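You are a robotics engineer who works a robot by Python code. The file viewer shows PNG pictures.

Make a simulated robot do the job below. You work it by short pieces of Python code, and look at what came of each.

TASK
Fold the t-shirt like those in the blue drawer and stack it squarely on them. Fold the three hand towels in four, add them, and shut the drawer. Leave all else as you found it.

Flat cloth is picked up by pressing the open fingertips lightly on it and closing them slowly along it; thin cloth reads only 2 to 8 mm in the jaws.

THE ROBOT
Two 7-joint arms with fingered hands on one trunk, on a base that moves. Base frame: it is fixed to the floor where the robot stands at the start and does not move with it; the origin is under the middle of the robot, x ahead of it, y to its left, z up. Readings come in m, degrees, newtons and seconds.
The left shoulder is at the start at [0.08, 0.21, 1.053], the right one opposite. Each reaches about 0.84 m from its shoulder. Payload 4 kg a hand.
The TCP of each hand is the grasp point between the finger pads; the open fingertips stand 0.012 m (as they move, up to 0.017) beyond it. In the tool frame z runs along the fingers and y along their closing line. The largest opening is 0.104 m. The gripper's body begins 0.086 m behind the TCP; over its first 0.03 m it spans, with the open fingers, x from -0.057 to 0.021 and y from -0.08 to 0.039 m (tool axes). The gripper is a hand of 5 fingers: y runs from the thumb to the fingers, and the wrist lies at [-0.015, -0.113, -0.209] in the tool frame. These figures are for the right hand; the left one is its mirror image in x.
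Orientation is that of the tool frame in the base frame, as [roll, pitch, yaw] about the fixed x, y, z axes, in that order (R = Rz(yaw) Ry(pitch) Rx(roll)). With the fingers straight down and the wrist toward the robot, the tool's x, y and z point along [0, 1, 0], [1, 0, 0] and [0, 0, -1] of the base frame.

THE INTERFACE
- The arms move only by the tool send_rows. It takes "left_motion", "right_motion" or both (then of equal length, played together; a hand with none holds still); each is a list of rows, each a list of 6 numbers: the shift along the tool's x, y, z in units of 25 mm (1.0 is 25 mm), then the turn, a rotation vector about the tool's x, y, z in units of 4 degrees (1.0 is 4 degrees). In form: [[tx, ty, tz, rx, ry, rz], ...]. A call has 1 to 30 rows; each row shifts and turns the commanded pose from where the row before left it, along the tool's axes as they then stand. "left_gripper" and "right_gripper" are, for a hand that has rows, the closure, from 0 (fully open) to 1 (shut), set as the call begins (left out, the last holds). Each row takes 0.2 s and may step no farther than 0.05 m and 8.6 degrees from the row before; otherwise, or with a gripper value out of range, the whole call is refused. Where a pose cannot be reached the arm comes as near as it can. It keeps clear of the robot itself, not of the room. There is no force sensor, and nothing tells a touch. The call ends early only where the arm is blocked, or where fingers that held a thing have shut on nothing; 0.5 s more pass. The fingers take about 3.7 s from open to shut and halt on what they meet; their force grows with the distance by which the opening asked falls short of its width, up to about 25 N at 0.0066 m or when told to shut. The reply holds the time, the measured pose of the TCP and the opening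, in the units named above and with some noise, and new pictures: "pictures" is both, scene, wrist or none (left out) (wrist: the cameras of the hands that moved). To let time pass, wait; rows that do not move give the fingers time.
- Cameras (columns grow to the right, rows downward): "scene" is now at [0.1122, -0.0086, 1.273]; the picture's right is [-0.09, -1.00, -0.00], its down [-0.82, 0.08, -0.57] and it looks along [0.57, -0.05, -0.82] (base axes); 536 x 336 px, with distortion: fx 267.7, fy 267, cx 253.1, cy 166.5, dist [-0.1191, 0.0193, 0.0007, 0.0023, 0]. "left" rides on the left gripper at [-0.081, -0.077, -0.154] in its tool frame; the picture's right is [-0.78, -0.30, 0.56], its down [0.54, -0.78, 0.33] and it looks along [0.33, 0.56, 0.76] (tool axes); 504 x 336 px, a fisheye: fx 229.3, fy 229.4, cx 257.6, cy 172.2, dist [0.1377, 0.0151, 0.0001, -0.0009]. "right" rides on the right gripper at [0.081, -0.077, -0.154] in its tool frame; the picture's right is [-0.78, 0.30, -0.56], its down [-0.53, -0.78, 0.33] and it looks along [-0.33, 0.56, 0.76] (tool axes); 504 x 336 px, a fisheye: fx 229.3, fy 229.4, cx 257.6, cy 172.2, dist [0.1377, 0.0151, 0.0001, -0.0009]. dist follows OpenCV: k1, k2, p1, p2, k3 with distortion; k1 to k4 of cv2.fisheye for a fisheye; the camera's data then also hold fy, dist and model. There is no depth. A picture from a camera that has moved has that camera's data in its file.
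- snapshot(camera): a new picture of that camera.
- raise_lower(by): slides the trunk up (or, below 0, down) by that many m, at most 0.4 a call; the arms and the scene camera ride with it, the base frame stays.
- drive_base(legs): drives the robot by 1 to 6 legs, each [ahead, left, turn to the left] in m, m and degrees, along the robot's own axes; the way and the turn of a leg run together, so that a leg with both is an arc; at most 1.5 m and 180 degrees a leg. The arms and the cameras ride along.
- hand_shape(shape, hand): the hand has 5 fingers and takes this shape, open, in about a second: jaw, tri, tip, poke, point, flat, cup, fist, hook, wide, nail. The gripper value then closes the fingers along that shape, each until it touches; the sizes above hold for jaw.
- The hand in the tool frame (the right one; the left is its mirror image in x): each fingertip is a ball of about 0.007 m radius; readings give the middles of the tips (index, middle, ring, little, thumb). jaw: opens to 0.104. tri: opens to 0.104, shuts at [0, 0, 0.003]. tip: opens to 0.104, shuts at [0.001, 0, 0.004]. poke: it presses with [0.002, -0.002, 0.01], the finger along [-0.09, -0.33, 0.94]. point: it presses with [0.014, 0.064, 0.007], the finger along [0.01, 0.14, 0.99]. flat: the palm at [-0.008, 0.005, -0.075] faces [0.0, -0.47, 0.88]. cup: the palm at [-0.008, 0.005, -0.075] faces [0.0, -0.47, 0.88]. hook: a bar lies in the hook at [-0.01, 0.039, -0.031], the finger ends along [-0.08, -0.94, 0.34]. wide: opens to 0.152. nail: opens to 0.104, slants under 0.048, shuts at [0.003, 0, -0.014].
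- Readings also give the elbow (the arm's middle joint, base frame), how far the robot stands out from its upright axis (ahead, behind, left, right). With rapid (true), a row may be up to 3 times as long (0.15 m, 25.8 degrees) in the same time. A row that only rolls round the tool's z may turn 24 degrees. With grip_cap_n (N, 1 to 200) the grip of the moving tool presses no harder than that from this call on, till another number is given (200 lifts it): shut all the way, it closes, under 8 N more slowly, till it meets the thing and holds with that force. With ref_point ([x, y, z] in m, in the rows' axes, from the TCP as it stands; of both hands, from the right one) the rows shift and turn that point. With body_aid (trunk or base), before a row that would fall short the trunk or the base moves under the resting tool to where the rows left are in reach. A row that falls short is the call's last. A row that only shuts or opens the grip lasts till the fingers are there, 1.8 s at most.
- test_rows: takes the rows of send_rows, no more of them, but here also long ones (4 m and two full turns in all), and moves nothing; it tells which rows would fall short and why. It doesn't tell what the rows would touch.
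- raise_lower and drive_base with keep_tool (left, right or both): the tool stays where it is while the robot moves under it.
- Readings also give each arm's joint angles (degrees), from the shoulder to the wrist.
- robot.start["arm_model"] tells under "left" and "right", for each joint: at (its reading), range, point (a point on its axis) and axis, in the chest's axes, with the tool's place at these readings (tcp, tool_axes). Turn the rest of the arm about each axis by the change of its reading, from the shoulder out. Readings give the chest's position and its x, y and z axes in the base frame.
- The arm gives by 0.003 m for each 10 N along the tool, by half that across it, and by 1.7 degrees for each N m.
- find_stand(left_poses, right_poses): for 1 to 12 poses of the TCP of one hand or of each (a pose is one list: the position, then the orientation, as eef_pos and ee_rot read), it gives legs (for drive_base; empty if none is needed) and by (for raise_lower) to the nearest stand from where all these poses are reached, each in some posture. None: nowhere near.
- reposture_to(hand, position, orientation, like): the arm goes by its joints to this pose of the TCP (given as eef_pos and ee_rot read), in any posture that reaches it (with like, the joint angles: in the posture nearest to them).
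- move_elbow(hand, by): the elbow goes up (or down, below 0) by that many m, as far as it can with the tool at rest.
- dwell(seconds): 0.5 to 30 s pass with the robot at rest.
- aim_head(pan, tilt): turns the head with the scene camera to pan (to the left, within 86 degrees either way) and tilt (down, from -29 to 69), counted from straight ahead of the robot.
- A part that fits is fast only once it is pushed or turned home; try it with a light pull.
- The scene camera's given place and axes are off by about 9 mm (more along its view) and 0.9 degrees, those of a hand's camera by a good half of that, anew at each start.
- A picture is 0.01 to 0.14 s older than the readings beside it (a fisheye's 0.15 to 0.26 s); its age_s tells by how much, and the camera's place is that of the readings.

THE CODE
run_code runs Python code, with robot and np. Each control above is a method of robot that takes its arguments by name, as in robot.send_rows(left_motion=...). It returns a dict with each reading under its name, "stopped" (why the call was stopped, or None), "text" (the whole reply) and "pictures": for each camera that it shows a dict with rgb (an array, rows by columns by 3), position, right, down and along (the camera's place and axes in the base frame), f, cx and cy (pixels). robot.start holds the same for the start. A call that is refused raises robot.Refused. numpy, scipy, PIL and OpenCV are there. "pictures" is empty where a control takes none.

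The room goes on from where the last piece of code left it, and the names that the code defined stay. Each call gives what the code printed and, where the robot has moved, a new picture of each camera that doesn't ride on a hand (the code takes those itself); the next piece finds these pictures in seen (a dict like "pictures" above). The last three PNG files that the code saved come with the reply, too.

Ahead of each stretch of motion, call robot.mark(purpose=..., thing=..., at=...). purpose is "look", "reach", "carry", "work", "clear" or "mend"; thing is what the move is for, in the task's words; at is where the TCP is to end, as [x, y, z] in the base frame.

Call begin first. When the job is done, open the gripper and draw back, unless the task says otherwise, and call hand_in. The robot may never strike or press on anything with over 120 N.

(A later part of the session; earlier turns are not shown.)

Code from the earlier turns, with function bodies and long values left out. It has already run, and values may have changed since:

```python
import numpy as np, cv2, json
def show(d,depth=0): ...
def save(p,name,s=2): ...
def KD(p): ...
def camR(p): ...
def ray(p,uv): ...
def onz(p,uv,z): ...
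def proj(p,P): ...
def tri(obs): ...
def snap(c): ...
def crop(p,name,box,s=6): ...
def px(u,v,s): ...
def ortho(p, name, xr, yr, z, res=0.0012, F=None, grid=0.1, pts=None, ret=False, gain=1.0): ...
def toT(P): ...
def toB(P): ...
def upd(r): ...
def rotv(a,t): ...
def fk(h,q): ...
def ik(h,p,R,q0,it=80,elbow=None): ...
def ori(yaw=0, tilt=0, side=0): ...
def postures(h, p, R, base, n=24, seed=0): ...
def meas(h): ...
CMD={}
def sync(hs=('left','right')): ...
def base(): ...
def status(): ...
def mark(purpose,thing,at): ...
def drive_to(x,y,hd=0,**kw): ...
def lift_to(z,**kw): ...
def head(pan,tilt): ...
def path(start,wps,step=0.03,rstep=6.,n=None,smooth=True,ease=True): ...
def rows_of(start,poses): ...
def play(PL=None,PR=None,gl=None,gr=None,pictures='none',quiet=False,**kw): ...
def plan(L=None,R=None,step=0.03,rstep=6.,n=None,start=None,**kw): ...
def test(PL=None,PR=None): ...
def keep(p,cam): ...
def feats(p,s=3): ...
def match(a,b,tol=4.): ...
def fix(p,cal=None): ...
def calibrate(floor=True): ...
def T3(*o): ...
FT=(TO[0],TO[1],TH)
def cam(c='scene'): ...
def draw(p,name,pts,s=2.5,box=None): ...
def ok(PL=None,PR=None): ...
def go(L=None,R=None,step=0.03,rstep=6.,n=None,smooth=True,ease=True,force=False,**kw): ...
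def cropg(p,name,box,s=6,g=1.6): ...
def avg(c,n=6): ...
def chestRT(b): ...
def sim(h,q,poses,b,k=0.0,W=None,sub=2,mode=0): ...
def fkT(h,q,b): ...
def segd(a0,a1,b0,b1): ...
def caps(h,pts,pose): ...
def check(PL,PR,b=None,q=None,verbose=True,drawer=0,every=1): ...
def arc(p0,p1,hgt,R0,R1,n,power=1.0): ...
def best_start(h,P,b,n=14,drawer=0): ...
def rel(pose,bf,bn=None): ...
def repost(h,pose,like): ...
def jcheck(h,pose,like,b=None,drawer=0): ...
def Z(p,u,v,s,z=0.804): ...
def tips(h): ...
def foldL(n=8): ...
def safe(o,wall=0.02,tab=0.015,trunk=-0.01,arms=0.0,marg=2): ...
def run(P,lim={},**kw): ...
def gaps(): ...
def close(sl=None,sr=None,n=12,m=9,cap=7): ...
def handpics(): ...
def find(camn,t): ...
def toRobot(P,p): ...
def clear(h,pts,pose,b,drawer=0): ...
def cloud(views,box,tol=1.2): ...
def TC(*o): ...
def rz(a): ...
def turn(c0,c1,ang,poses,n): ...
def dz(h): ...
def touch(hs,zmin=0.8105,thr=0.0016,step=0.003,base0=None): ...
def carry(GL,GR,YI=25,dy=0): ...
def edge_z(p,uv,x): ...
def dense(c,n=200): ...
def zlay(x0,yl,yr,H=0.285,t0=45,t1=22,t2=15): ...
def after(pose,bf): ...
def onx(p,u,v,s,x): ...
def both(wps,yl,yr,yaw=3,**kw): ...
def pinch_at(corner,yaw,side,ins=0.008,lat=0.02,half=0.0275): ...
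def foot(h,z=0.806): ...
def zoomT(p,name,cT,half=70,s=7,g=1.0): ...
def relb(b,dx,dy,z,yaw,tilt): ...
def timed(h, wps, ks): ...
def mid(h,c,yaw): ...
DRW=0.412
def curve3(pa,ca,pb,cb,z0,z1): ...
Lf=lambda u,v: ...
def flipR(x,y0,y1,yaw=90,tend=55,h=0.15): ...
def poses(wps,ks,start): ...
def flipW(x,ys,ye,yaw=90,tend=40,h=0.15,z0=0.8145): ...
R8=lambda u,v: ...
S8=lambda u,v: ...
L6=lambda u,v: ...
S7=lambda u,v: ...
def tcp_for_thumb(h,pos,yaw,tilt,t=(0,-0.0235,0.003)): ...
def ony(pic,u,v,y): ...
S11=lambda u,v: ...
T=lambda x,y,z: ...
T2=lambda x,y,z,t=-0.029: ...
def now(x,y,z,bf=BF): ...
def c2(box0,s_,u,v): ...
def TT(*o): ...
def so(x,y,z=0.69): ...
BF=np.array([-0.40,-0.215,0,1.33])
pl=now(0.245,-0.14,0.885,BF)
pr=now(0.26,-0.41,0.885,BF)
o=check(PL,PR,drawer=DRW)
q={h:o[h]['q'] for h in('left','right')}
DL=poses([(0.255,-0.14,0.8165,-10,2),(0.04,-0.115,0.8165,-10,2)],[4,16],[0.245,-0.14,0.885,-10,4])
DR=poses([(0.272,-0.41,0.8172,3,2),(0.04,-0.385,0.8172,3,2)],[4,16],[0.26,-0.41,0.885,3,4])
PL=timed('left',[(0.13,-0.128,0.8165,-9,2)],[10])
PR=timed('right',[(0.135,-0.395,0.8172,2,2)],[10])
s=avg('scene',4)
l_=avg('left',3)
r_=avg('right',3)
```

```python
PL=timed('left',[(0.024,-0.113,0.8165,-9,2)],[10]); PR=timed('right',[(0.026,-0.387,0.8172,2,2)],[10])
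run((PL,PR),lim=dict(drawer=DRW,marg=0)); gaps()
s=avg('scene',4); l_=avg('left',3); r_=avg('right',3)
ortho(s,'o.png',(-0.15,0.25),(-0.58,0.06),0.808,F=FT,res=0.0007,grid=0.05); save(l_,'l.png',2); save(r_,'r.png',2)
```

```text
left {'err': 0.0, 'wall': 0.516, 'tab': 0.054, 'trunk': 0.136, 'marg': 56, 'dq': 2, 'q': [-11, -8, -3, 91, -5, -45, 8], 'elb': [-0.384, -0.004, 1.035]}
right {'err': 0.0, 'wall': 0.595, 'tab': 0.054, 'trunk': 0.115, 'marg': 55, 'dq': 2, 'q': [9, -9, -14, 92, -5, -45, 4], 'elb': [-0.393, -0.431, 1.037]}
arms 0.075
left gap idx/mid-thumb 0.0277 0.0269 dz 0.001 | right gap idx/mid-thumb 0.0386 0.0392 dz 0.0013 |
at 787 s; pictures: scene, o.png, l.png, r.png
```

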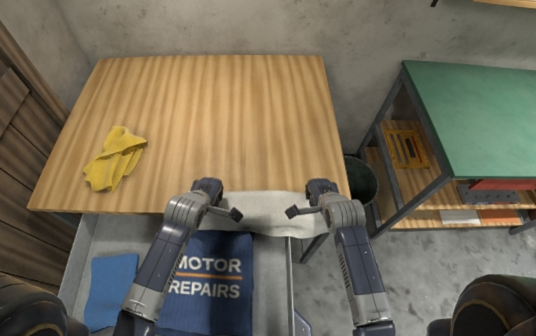

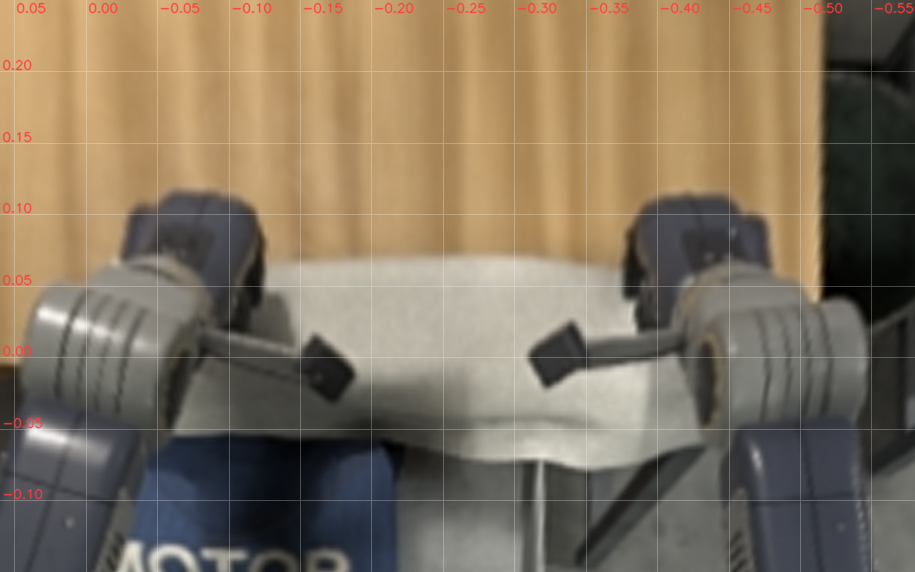

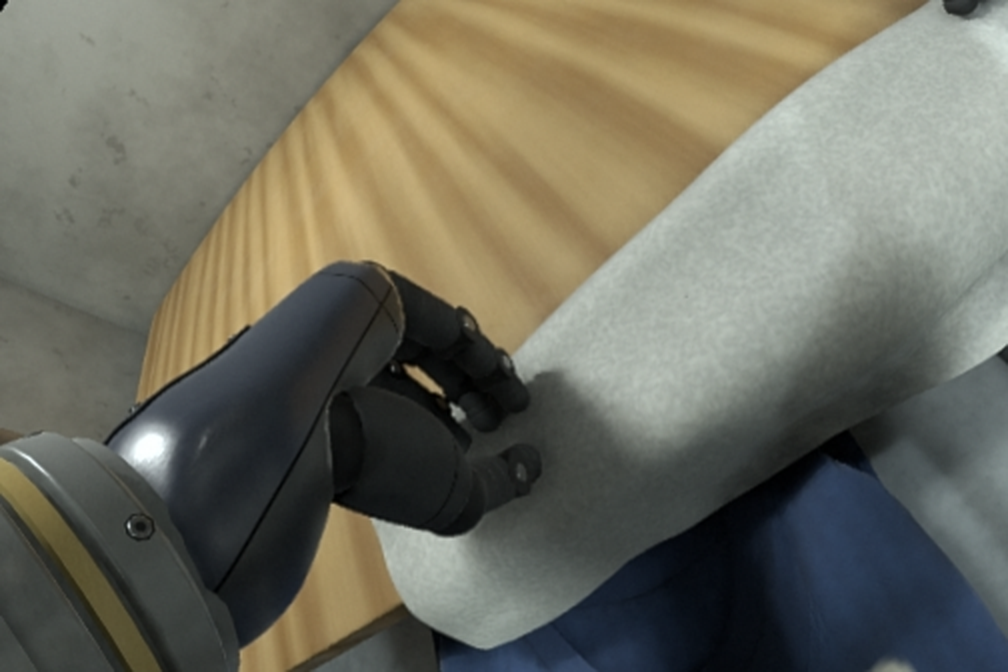

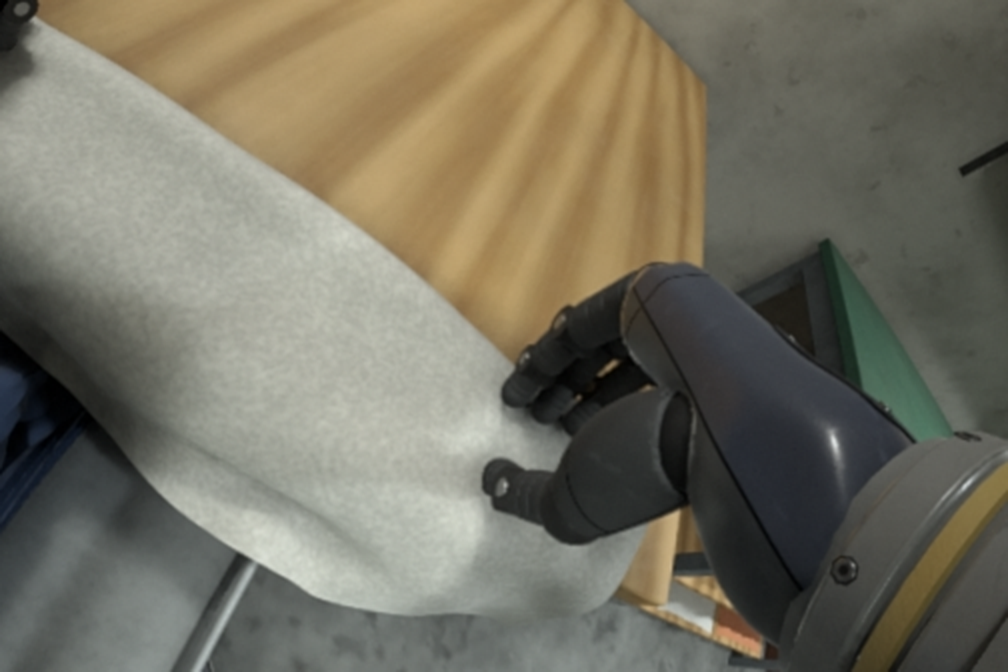

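```python
mark('work','white hand towel',(0.145,-0.11,0.817))
PL=timed('left',[(0.145,-0.108,0.8165,-9,2)],[11]); PR=timed('right',[(0.147,-0.385,0.8172,2,2)],[11])
run((PL,PR),lim=dict(drawer=DRW,marg=0)); gaps()
s=avg('scene',4); l_=avg('left',3); r_=avg('right',3)
ortho(s,'o.png',(-0.1,0.3),(-0.58,0.06),0.808,F=FT,res=0.0007,grid=0.05); save(l_,'l.png',2); save(r_,'r.png',2)
```

```text
left {'err': 0.0, 'wall': 0.518, 'tab': 0.054, 'trunk': 0.14, 'marg': 58, 'dq': 3, 'q': [-9, 15, 0, 69, 0, -45, 0], 'elb': [-0.268, -0.026, 1.035]}
right {'err': 0.0, 'wall': 0.572, 'tab': 0.054, 'trunk': 0.124, 'marg': 57, 'dq': 3, 'q': [6, 15, -16, 69, -1, -45, 9], 'elb': [-0.27, -0.448, 1.035]}
arms 0.082
left gap idx/mid-thumb 0.0289 0.0281 dz 0.0009 | right gap idx/mid-thumb 0.0366 0.0373 dz 0.0012 |
at 790 s; pictures: scene, o.png, l.png, r.png
```

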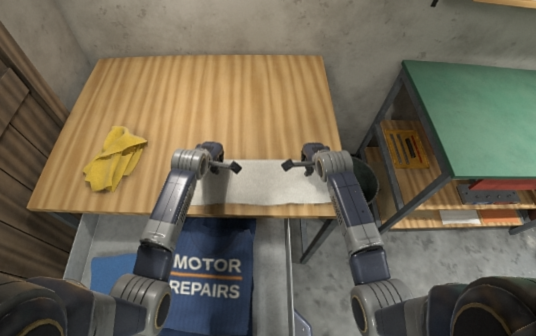

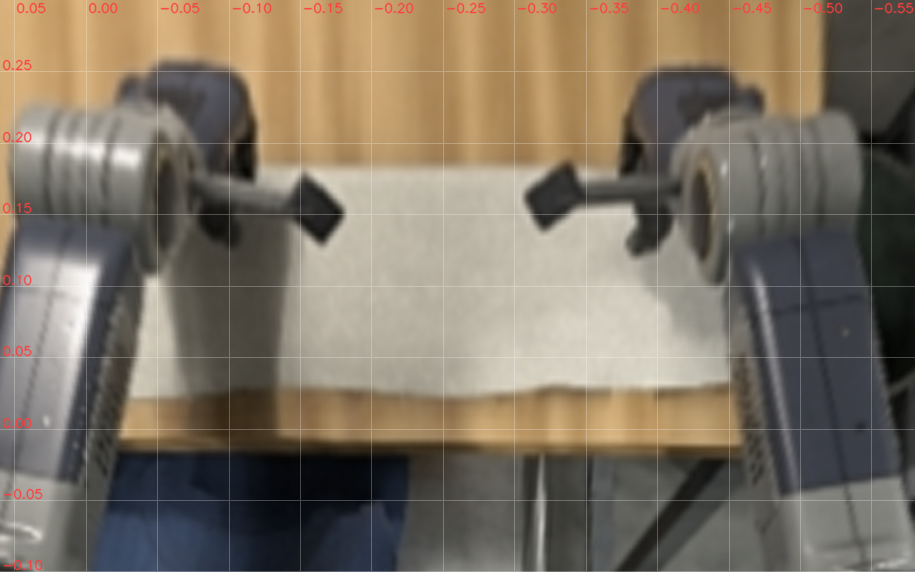

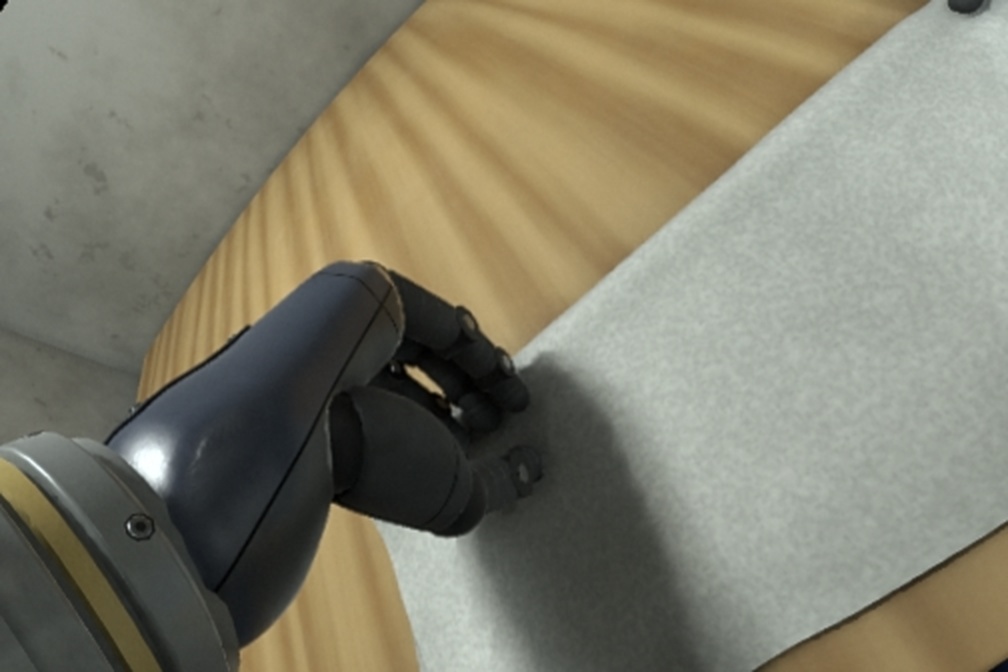

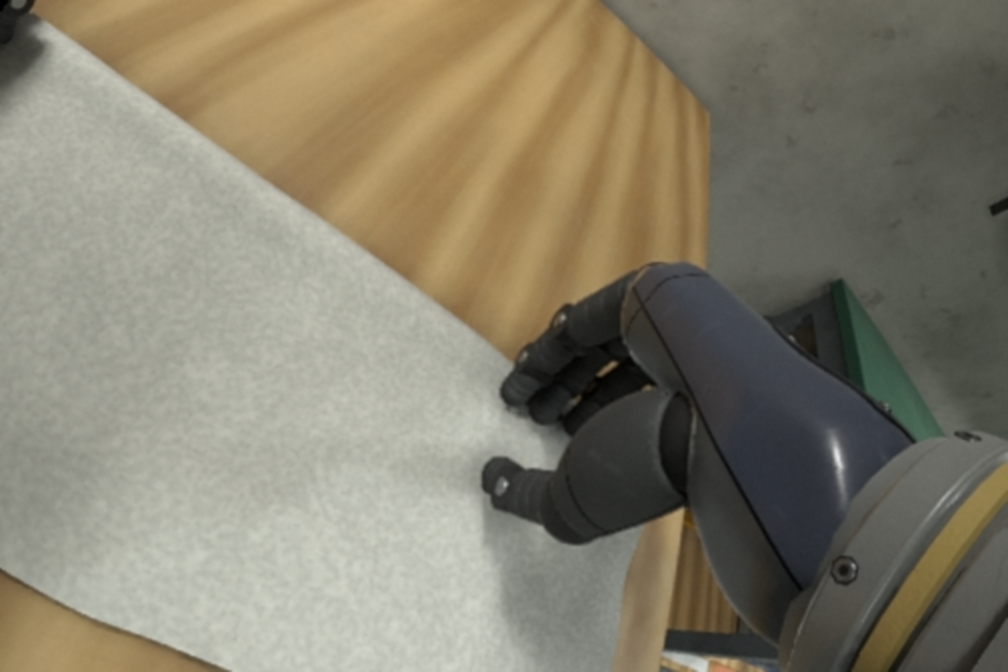

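```python
print(Z(l_,372,520,2,0.808),Z(l_,420,670,2,0.808),Z(r_,640,535,2,0.808),Z(r_,612,670,2,0.808))
mark('reach','white hand towel',(0.105,-0.045,0.86))
PL=timed('left',[(0.14,-0.10,0.85,-10,4),(0.08,0.06,0.91,-25,16),(0.03,0.14,0.92,-35,22)],[3,10,15])
PR=timed('right',[(0.145,-0.38,0.85,6,2),(0.12,-0.20,0.89,55,2),(0.105,-0.06,0.865,92,2)],[3,12,20])
PL+=[PL[-1]]*(len(PR)-len(PL))
o=check(PL,PR,drawer=DRW); print(ok(PL,PR))
```

```text
[ 0.161  -0.0061  0.808 ] [ 0.0821 -0.0106  0.808 ] [ 0.1394 -0.4773  0.808 ] [ 0.073  -0.4768  0.808 ]
left {'err': 0.0, 'wall': 0.262, 'tab': 0.065, 'trunk': 0.152, 'marg': 22, 'dq': 12, 'q': [34, 14, 23, 80, 53, -93, -88], 'elb': [-0.275, 0.007, 1.034]}
right {'err': 0.0, 'wall': 0.572, 'tab': 0.067, 'trunk': 0.171, 'marg': 20, 'dq': 10, 'q': [-24, 53, -26, 22, 61, -57, -75], 'elb': [-0.115, -0.35, 1.137]}
arms 0.086
True
at 790 s; pictures: scene
```

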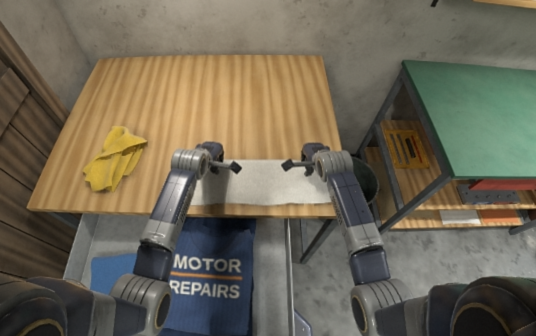

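```python
for by in(-0.16,-0.18,-0.195):
    BF=np.array([-0.392,by,0,1.33])
    pl=now(0.03,0.15,0.92,BF); pr=now(0.105,-0.05,0.865,BF)
    PL=timed('left',[(0.14,-0.10,0.85,-10,4),(*pl,-35,22)],[3,14])
    PR=timed('right',[(0.145,-0.38,0.85,6,2),(0.115,-0.22,0.885,55,2),(*pr,92,2)],[3,11,18]); PL+=[PL[-1]]*(len(PR)-len(PL))
    o=check(PL,PR,drawer=DRW,verbose=False); q={h:o[h]['q'] for h in('left','right')}; print(by,o['arms'],o['right']['err'],o['left']['marg'])
    F=poses([(0.105,-0.04,0.8147,92,2),(0.105,-0.07,0.88,92,2),(0.105,-0.23,0.955,92,4),(0.105,-0.385,0.837,90,14),(0.105,-0.46,0.833,88,14)],[3,7,15,25,30],[0.105,-0.05,0.865,92,2])
    check(None,F,b=BF,q=q,drawer=DRW)
```

```text
-0.16 0.08620415247621055 4.1738369461299775e-12 28.15330263856528
left {'err': 0.0, 'wall': 0.251, 'tab': 0.144, 'trunk': 0.151, 'marg': 28, 'dq': 0, 'q': [24, 4, 25, 91, 57, -87, -83], 'elb': [-0.309, 0.044, 1.03]}
right {'err': 0.0, 'wall': 0.559, 'tab': 0.052, 'trunk': 0.184, 'marg': 10, 'dq': 7, 'q': [33, 51, -23, 12, 64, -91, -127], 'elb': [-0.132, -0.498, 1.129]}
arms 0.141
-0.18 0.08619542097890429 1.0294840175124653e-11 25.035865878982563
left {'err': 0.0, 'wall': 0.251, 'tab': 0.144, 'trunk': 0.158, 'marg': 25, 'dq': 0, 'q': [27, 7, 26, 88, 56, -90, -85], 'elb': [-0.293, 0.031, 1.03]}
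right {'err': 0.0, 'wall': 0.559, 'tab': 0.052, 'trunk': 0.179, 'marg': 18, 'dq': 8, 'q': [33, 47, -23, 20, 64, -91, -123], 'elb': [-0.144, -0.509, 1.114]}
arms 0.141
-0.195 0.08618983511861195 2.3131458094618092e-11 22.919763547655066
left {'err': 0.0, 'wall': 0.251, 'tab': 0.144, 'trunk': 0.164, 'marg': 23, 'dq': 0, 'q': [29, 9, 26, 85, 55, -92, -87], 'elb': [-0.282, 0.023, 1.031]}
right {'err': 0.0, 'wall': 0.559, 'tab': 0.052, 'trunk': 0.175, 'marg': 12, 'dq': 9, 'q': [33, 45, -23, 24, 64, -91, -120], 'elb': [-0.151, -0.517, 1.105]}
arms 0.141
at 790 s; pictures: none, as the robot has not moved
```

```python
BF=np.array([-0.392,-0.18,0,1.33])
pl=now(0.03,0.14,0.92,BF); pr=now(0.105,-0.05,0.865,BF)
PL=timed('left',[(0.14,-0.10,0.85,-10,4),(*pl,-35,22)],[3,14])
PR=timed('right',[(0.145,-0.38,0.85,6,2),(0.115,-0.22,0.885,55,2),(*pr,92,2)],[3,11,18]); PL+=[PL[-1]]*(len(PR)-len(PL))
run((PL,PR),lim=dict(drawer=DRW,marg=0),gl=0.6,gr=0.57)
drive_to(-0.392,-0.18,0); status(); gaps()
s=avg('scene',5); l_=avg('left',4); r_=avg('right',4)
ortho(s,'o.png',(-0.05,0.3),(-0.58,0.1),0.808,F=FT,res=0.0007,grid=0.05); save(l_,'l.png',2); ortho(r_,'r.png',(-0.02,0.24),(-0.2,0.08),0.807,F=FT,res=0.0003,grid=0.02,pts=foot('right'))
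```

```text
left {'err': 0.0, 'wall': 0.309, 'tab': 0.066, 'trunk': 0.143, 'marg': 27, 'dq': 10, 'q': [25, 5, 26, 89, 56, -88, -84], 'elb': [-0.312, -0.02, 1.029]}
right {'err': 0.0, 'wall': 0.572, 'tab': 0.067, 'trunk': 0.171, 'marg': 35, 'dq': 7, 'q': [-17, 45, -29, 37, 58, -62, -71], 'elb': [-0.133, -0.388, 1.107]}
arms 0.086
t 796.2 base [-0.389 -0.177  0.4    1.33 ] stands [0.56, 0.27, 0.5, 0.29]
left [0.028  0.1437 0.9191] z [ 0.31 -0.22 -0.93] y [ 0.76 -0.53  0.38] w 0.0413 err [0. 0. 0.] q [25, 4, 26, 91, 57, -89, -84] elb [-0.3   0.03  1.03]
right [ 0.1045 -0.0458  0.864 ] z [-0.    0.03 -1.  ] y [-0.04  1.    0.03] w 0.0454 err [0. 0. 0.] q [-16, 44, -30, 41, 57, -63, -69] elb [-0.12 -0.34  1.1 ]
left gap idx/mid-thumb 0.0557 0.0562 dz 0.0 | right gap idx/mid-thumb 0.0599 0.0597 dz 0.0 |
at 796 s; pictures: scene, o.png, l.png, r.png
```

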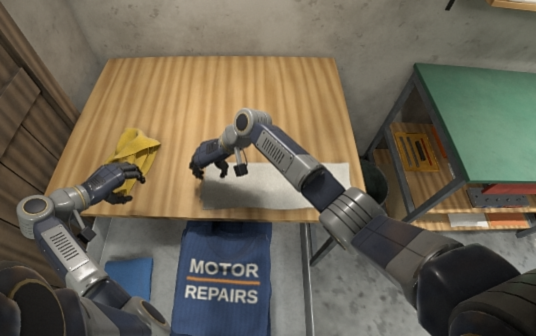

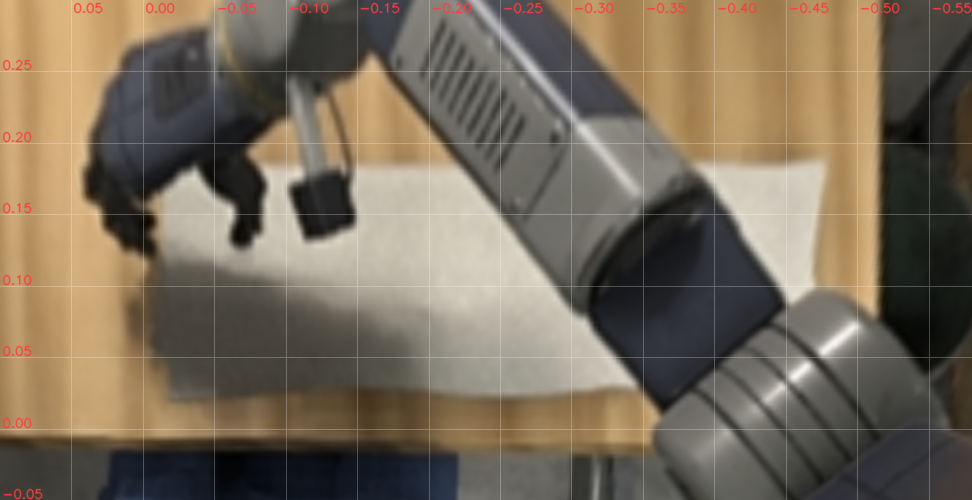

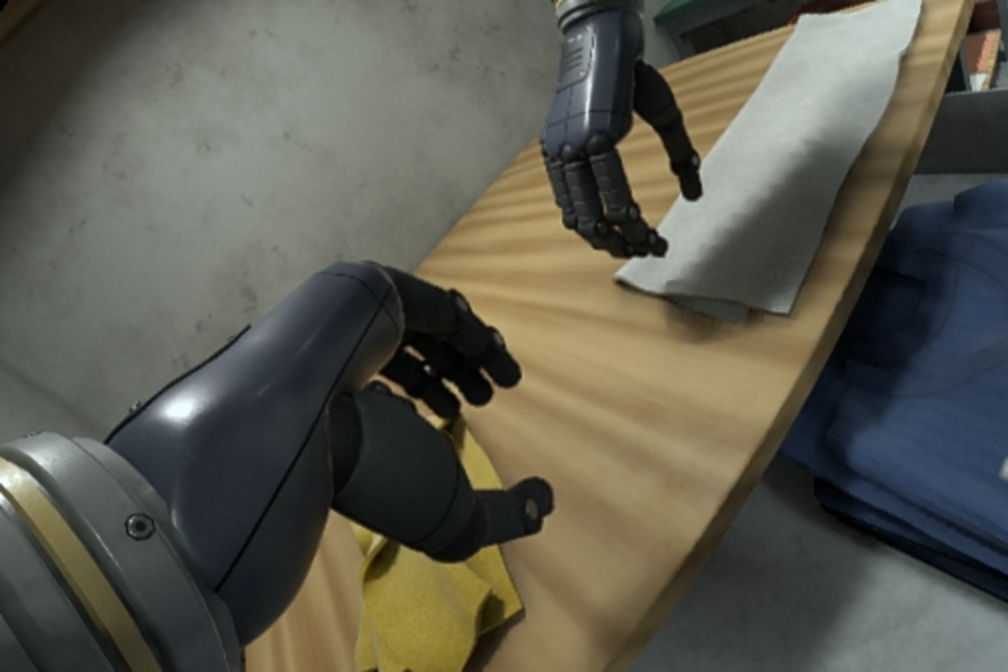

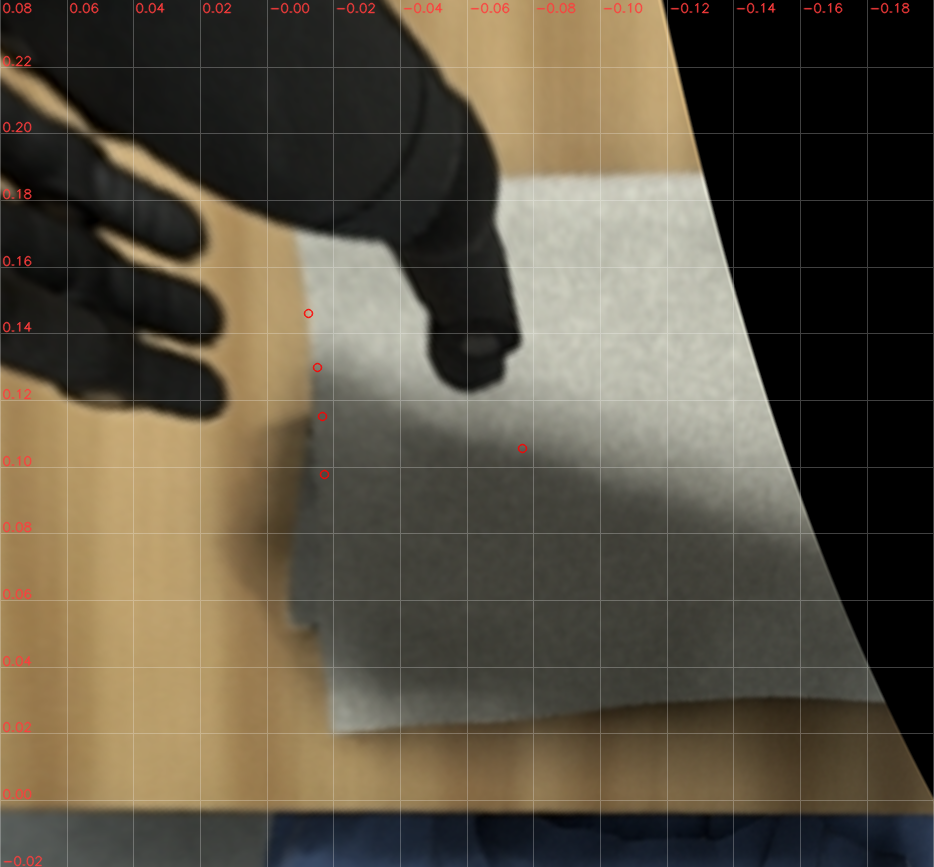

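```python
PR=timed('right',[(0.108,-0.055,0.828,92,2),(0.108,-0.055,0.8147,92,2)],[3,6])
run((None,PR),lim=dict(drawer=DRW,marg=0)); gaps()
mark('work','white hand towel',(0.108,-0.385,0.837))
close(None,0.017); gaps()
p=CMD['right'][0]
PR=timed('right',[(p[0],p[1]-0.002,0.835,92,2),(p[0],p[1]-0.02,0.872,92,2)],[3,7])
run((None,PR),lim=dict(drawer=DRW,marg=0),grip_cap_n=14); gaps()
s=avg('scene',4); l_=avg('left',4); r_=avg('right',4)
cropg(l_,'l.png',(270,40,450,200),5.5,1.3); save(r_,'r.png',2);ortho(s,'o.png',(-0.05,0.3),(-0.58,0.1),0.808,F=FT,res=0.0007,grid=0.05)
```

```text
left {'err': 0.0, 'wall': 0.259, 'tab': 0.146, 'trunk': 0.152, 'marg': 26, 'dq': 0, 'q': [25, 4, 26, 91, 57, -89, -84], 'elb': [-0.304, 0.029, 1.029]}
right {'err': 0.0, 'wall': 0.569, 'tab': 0.052, 'trunk': 0.184, 'marg': 24, 'dq': 5, 'q': [-18, 45, -27, 26, 62, -56, -81], 'elb': [-0.116, -0.329, 1.107]}
arms 0.141
left gap idx/mid-thumb 0.0557 0.0562 dz 0.0008 | right gap idx/mid-thumb 0.0593 0.0591 dz 0.0031 | 
left gap idx/mid-thumb 0.0557 0.0562 dz 0.0009 | right gap idx/mid-thumb 0.0214 0.0225 dz 0.0034 | 
left {'err': 0.0, 'wall': 0.259, 'tab': 0.146, 'trunk': 0.152, 'marg': 26, 'dq': 0, 'q': [25, 4, 26, 91, 57, -89, -84], 'elb': [-0.303, 0.028, 1.029]}
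right {'err': 0.0, 'wall': 0.557, 'tab': 0.058, 'trunk': 0.181, 'marg': 22, 'dq': 3, 'q': [-14, 43, -29, 42, 56, -64, -70], 'elb': [-0.12, -0.348, 1.1]}
arms 0.134
left gap idx/mid-thumb 0.0557 0.0562 dz 0.0007 | right gap idx/mid-thumb 0.0158 0.0186 dz 0.0007 |
at 803 s; pictures: scene, l.png, r.png, o.png
```

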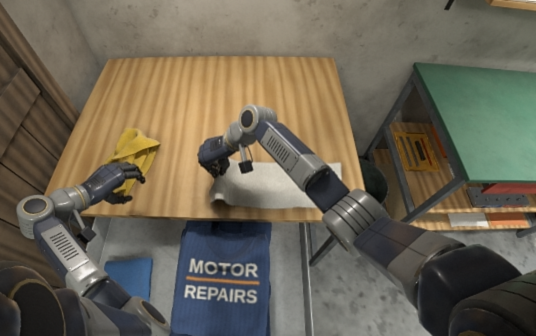

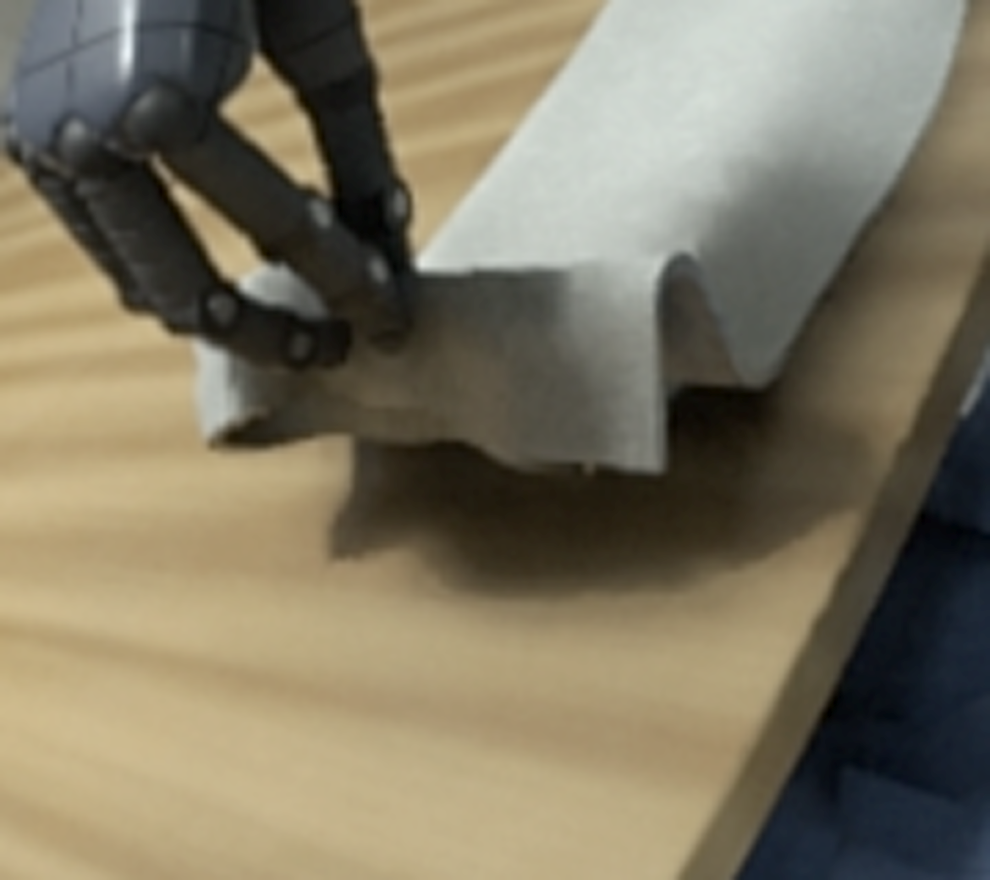

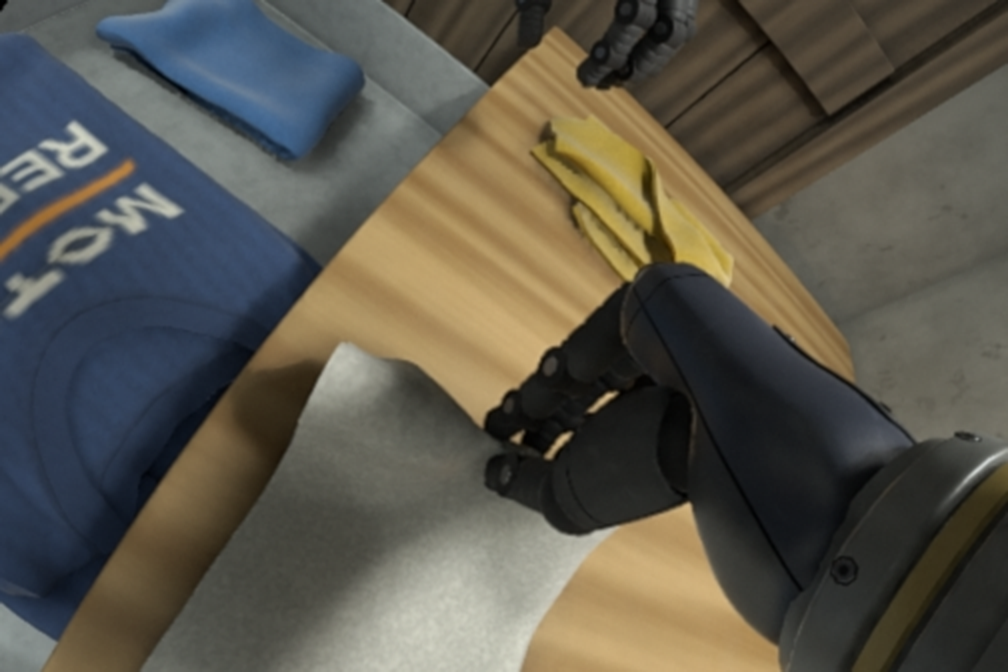

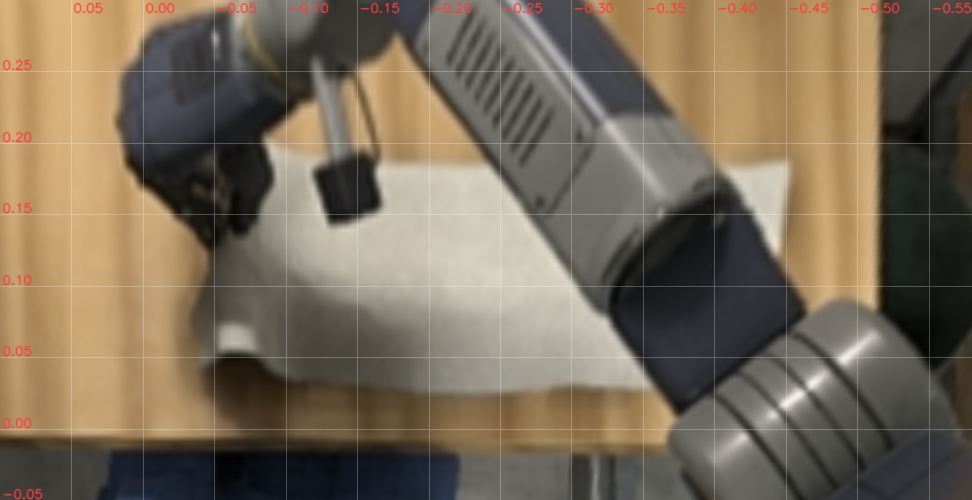

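```python
l_=avg('left',10); cropg(l_,'l.png',(300,75,430,150),8,2.2); print(tips('right'))
```

```text
[[ 0.0081 -0.0009  0.0039]
 [-0.0119  0.0019  0.0044]
 [-0.0281 -0.0007  0.0007]
 [-0.0427  0.0016 -0.0125]
 [-0.0011 -0.0167  0.0043]]
at 803 s; pictures: l.png
```

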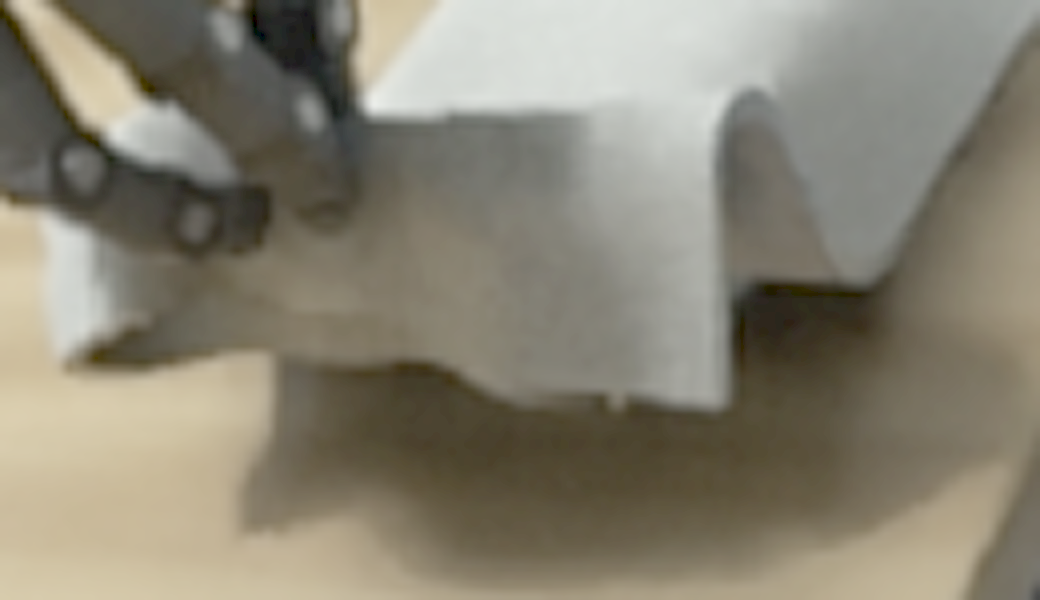

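```python
PR=timed('right',[(0.108,-0.115,0.925,92,2),(0.108,-0.21,0.955,92,4)],[5,11])
run((None,PR),lim=dict(drawer=DRW,marg=0)); gaps()
s=avg('scene',4); l_=avg('left',5); r_=avg('right',4)
cropg(l_,'l.png',(290,0,480,150),5.5,1.5); save(r_,'r.png',2); cropg(s,'s.png',(200,110,370,230),6,1.2)
```

```text
left {'err': 0.0, 'wall': 0.259, 'tab': 0.146, 'trunk': 0.152, 'marg': 26, 'dq': 0, 'q': [25, 4, 26, 91, 57, -89, -84], 'elb': [-0.304, 0.028, 1.029]}
right {'err': 0.0, 'wall': 0.587, 'tab': 0.122, 'trunk': 0.191, 'marg': 26, 'dq': 4, 'q': [10, 36, -28, 68, 56, -89, -72], 'elb': [-0.15, -0.423, 1.078]}
arms 0.156
left gap idx/mid-thumb 0.0557 0.0562 dz 0.0009 | right gap idx/mid-thumb 0.0158 0.0186 dz 0.0003 |
at 807 s; pictures: scene, l.png, r.png, s.png
```

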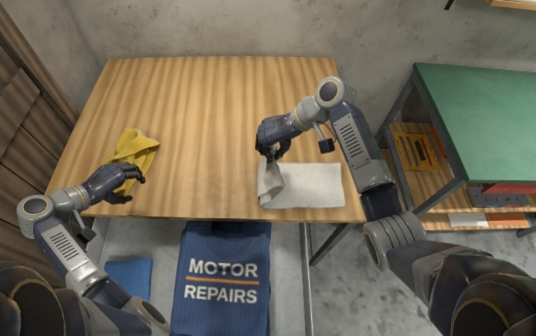

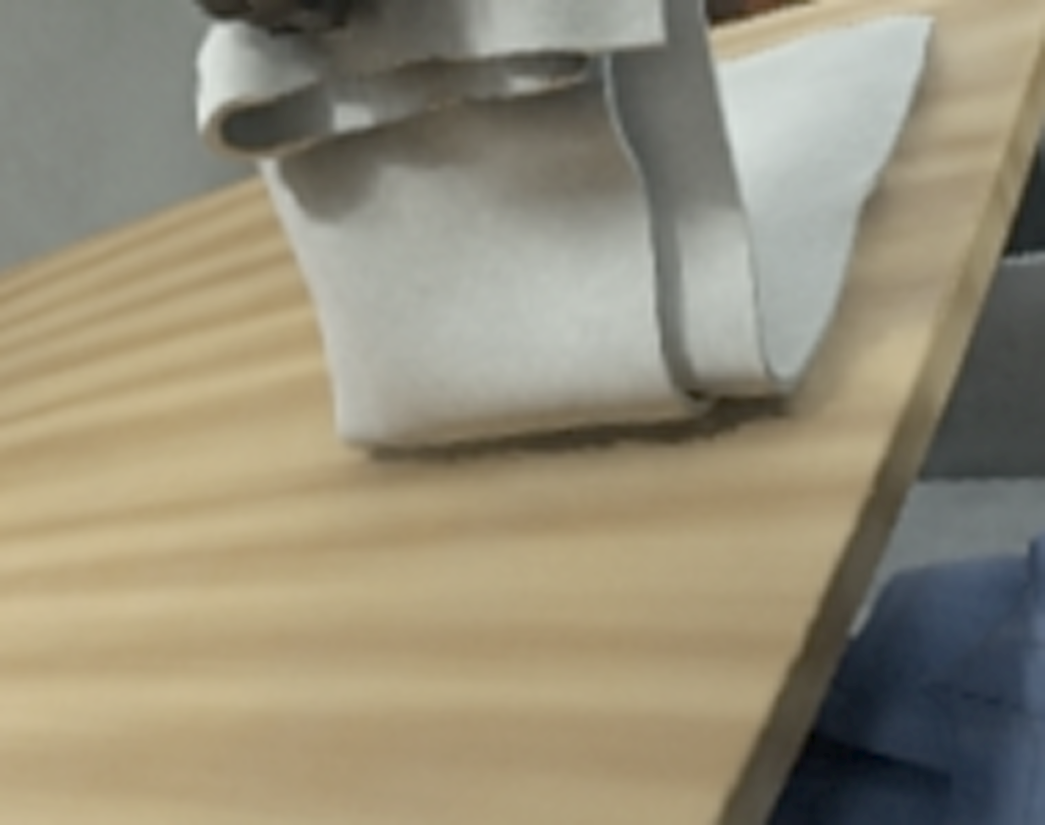

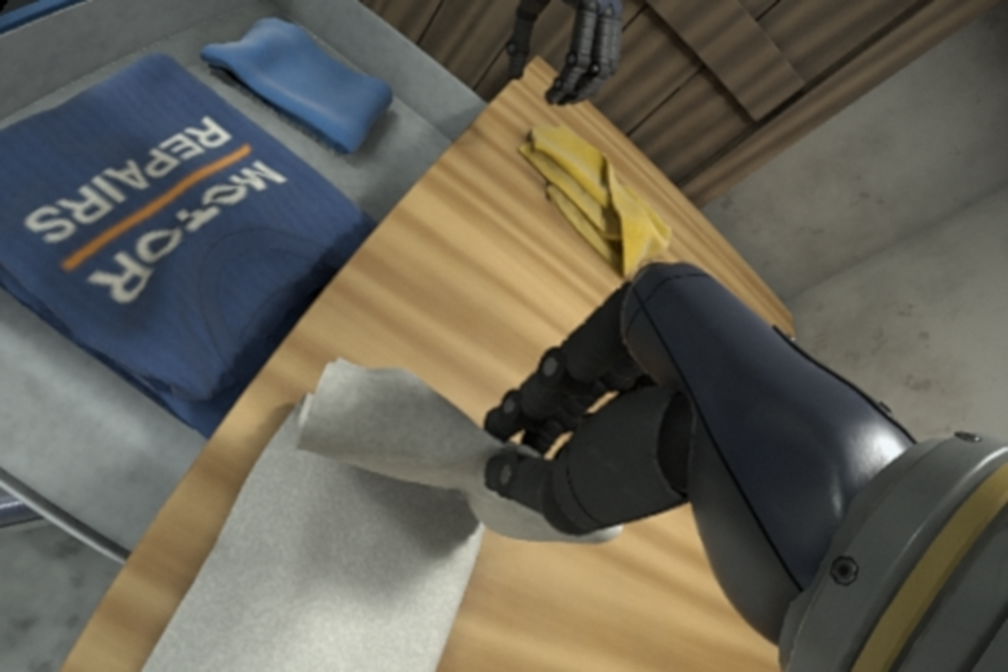

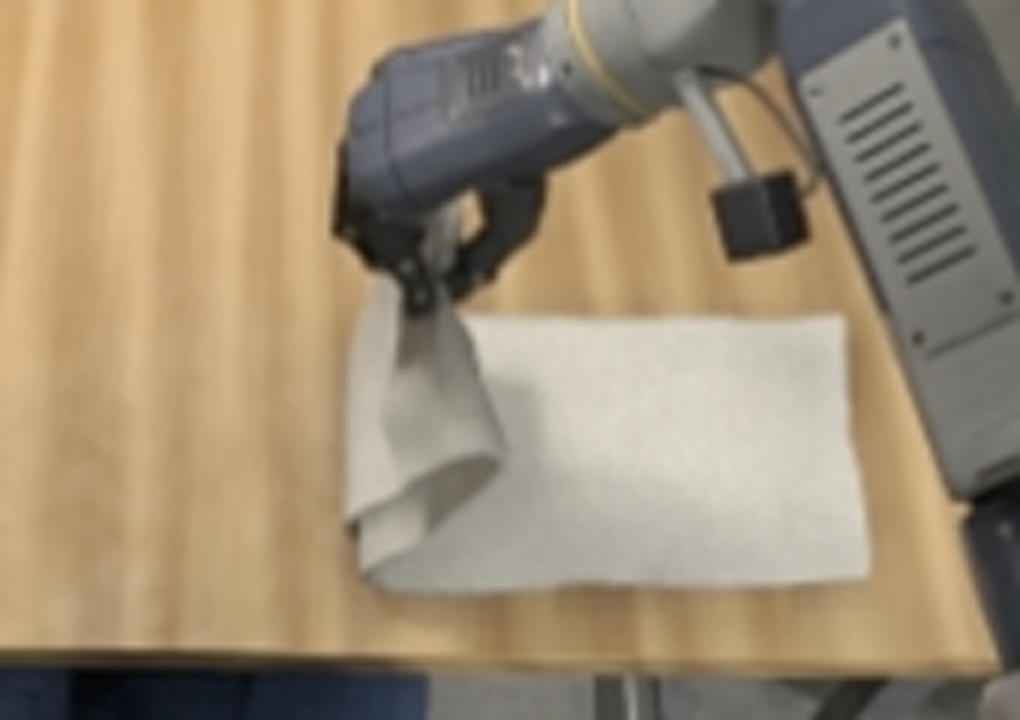

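```python
e1=Z(s,*c2((200,110),6,845,315),1,0.808); e2=Z(s,*c2((200,110),6,870,578),1,0.808); print(e1,e2)
ye=(e1[1]+e2[1])/2; print(ye)
PR=timed('right',[(0.108,-0.29,0.925,92,8),(0.108,ye+0.095,0.875,91,12),(0.108,ye+0.078,0.84,90,14)],[5,9,13])
run((None,PR),lim=dict(drawer=DRW,marg=0)); gaps()
s=avg('scene',4); l_=avg('left',5); r_=avg('right',4)
cropg(l_,'l.png',(330,0,480,110),7,1.3); save(r_,'r.png',2); ortho(s,'o.png',(-0.03,0.27),(-0.54,-0.14),0.812,F=FT,res=0.0004,grid=0.05)
```

```text
[ 0.187  -0.4536  0.808 ] [ 0.0321 -0.4416  0.808 ]
-0.4476
left {'err': 0.0, 'wall': 0.259, 'tab': 0.146, 'trunk': 0.152, 'marg': 26, 'dq': 0, 'q': [25, 4, 26, 91, 57, -89, -84], 'elb': [-0.303, 0.028, 1.029]}
right {'err': 0.0, 'wall': 0.592, 'tab': 0.071, 'trunk': 0.207, 'marg': 21, 'dq': 4, 'q': [28, 38, -23, 38, 64, -89, -111], 'elb': [-0.164, -0.47, 1.081]}
arms 0.304
left gap idx/mid-thumb 0.0557 0.0562 dz 0.001 | right gap idx/mid-thumb 0.0158 0.0186 dz 0.0006 |
at 810 s; pictures: scene, l.png, r.png, o.png
```

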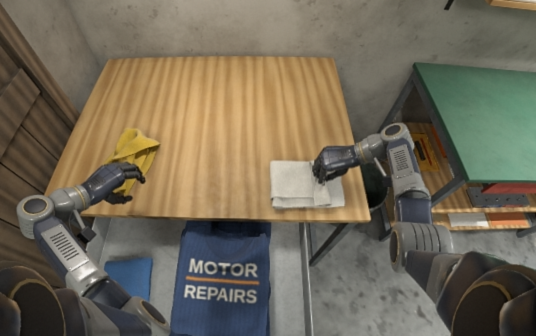

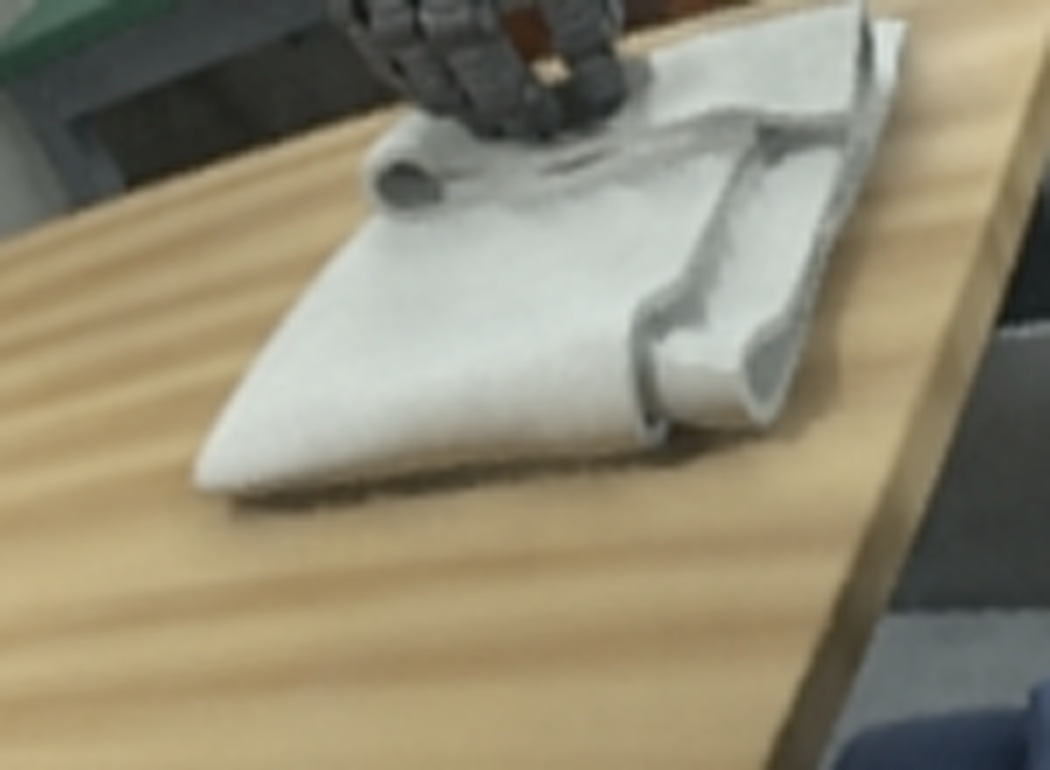

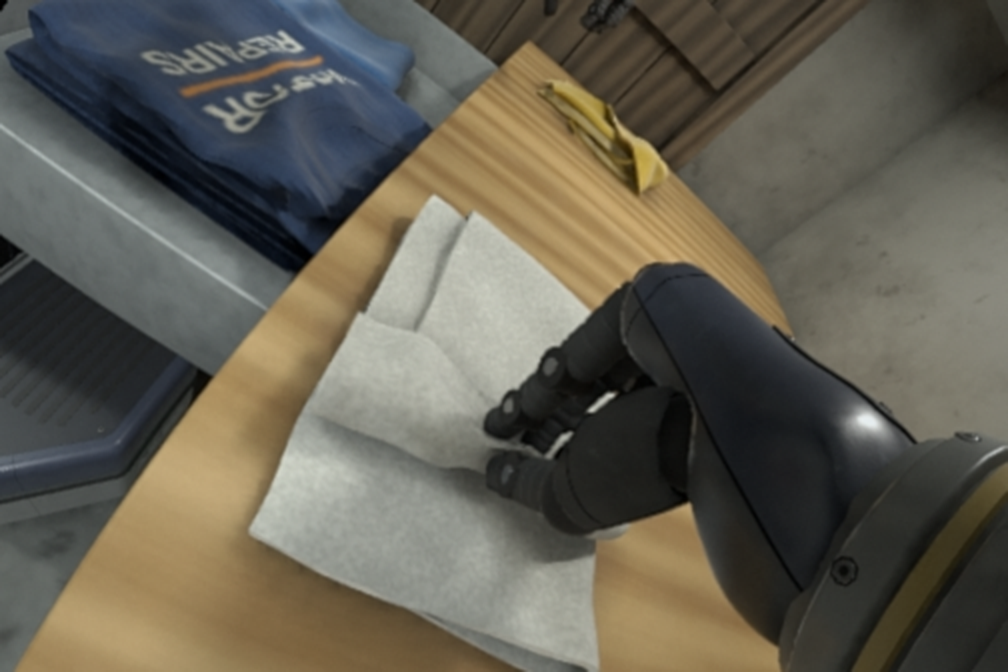

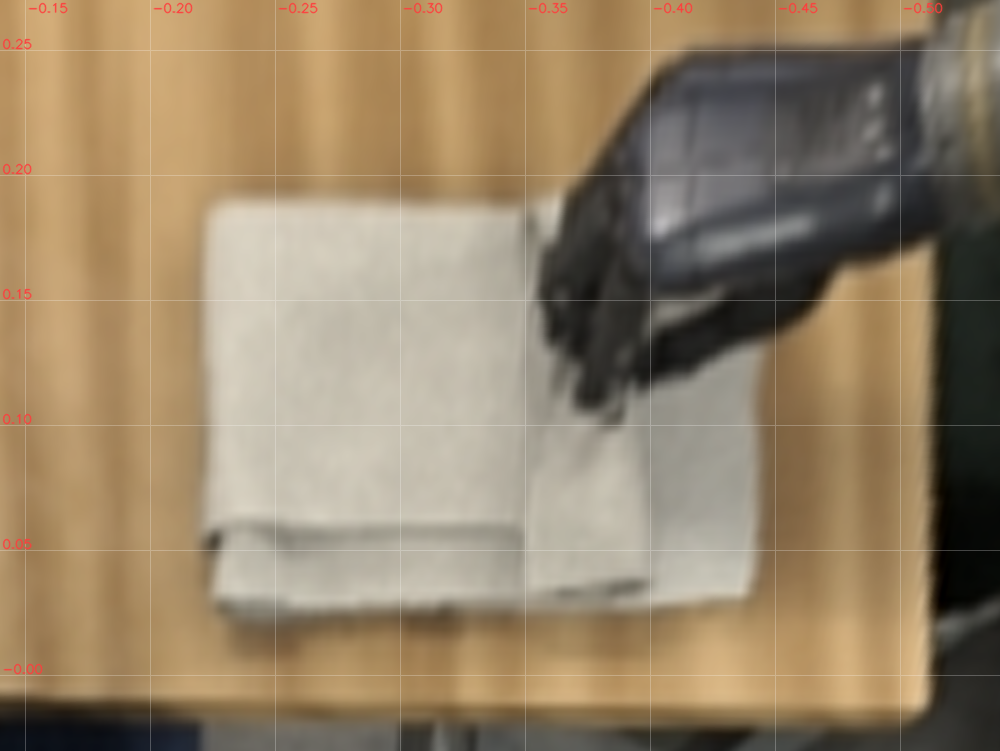

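```python
y0=CMD['right'][0][1]
PR=timed('right',[(0.108,y0-0.003,0.837,90,14),(0.108,y0-0.03,0.834,90,14),(0.108,y0-0.078,0.833,89,14)],[4,8,14])
run((None,PR),lim=dict(drawer=DRW,marg=0),gr=0.75); gaps()
s=avg('scene',4); l_=avg('left',5); r_=avg('right',4)
cropg(l_,'l.png',(330,0,480,110),7,1.3); save(r_,'r.png',2); ortho(s,'o.png',(-0.03,0.27),(-0.54,-0.14),0.812,F=FT,res=0.0004,grid=0.05)
```

```text
left {'err': 0.0, 'wall': 0.259, 'tab': 0.146, 'trunk': 0.152, 'marg': 26, 'dq': 0, 'q': [25, 4, 26, 91, 57, -89, -84], 'elb': [-0.303, 0.028, 1.029]}
right {'err': 0.0, 'wall': 0.597, 'tab': 0.064, 'trunk': 0.217, 'marg': 20, 'dq': 2, 'q': [32, 46, -21, 22, 62, -92, -122], 'elb': [-0.141, -0.5, 1.109]}
arms 0.304
left gap idx/mid-thumb 0.0557 0.0562 dz 0.001 | right gap idx/mid-thumb 0.0293 0.0285 dz -0.0003 |
at 814 s; pictures: scene, l.png, r.png, o.png
```

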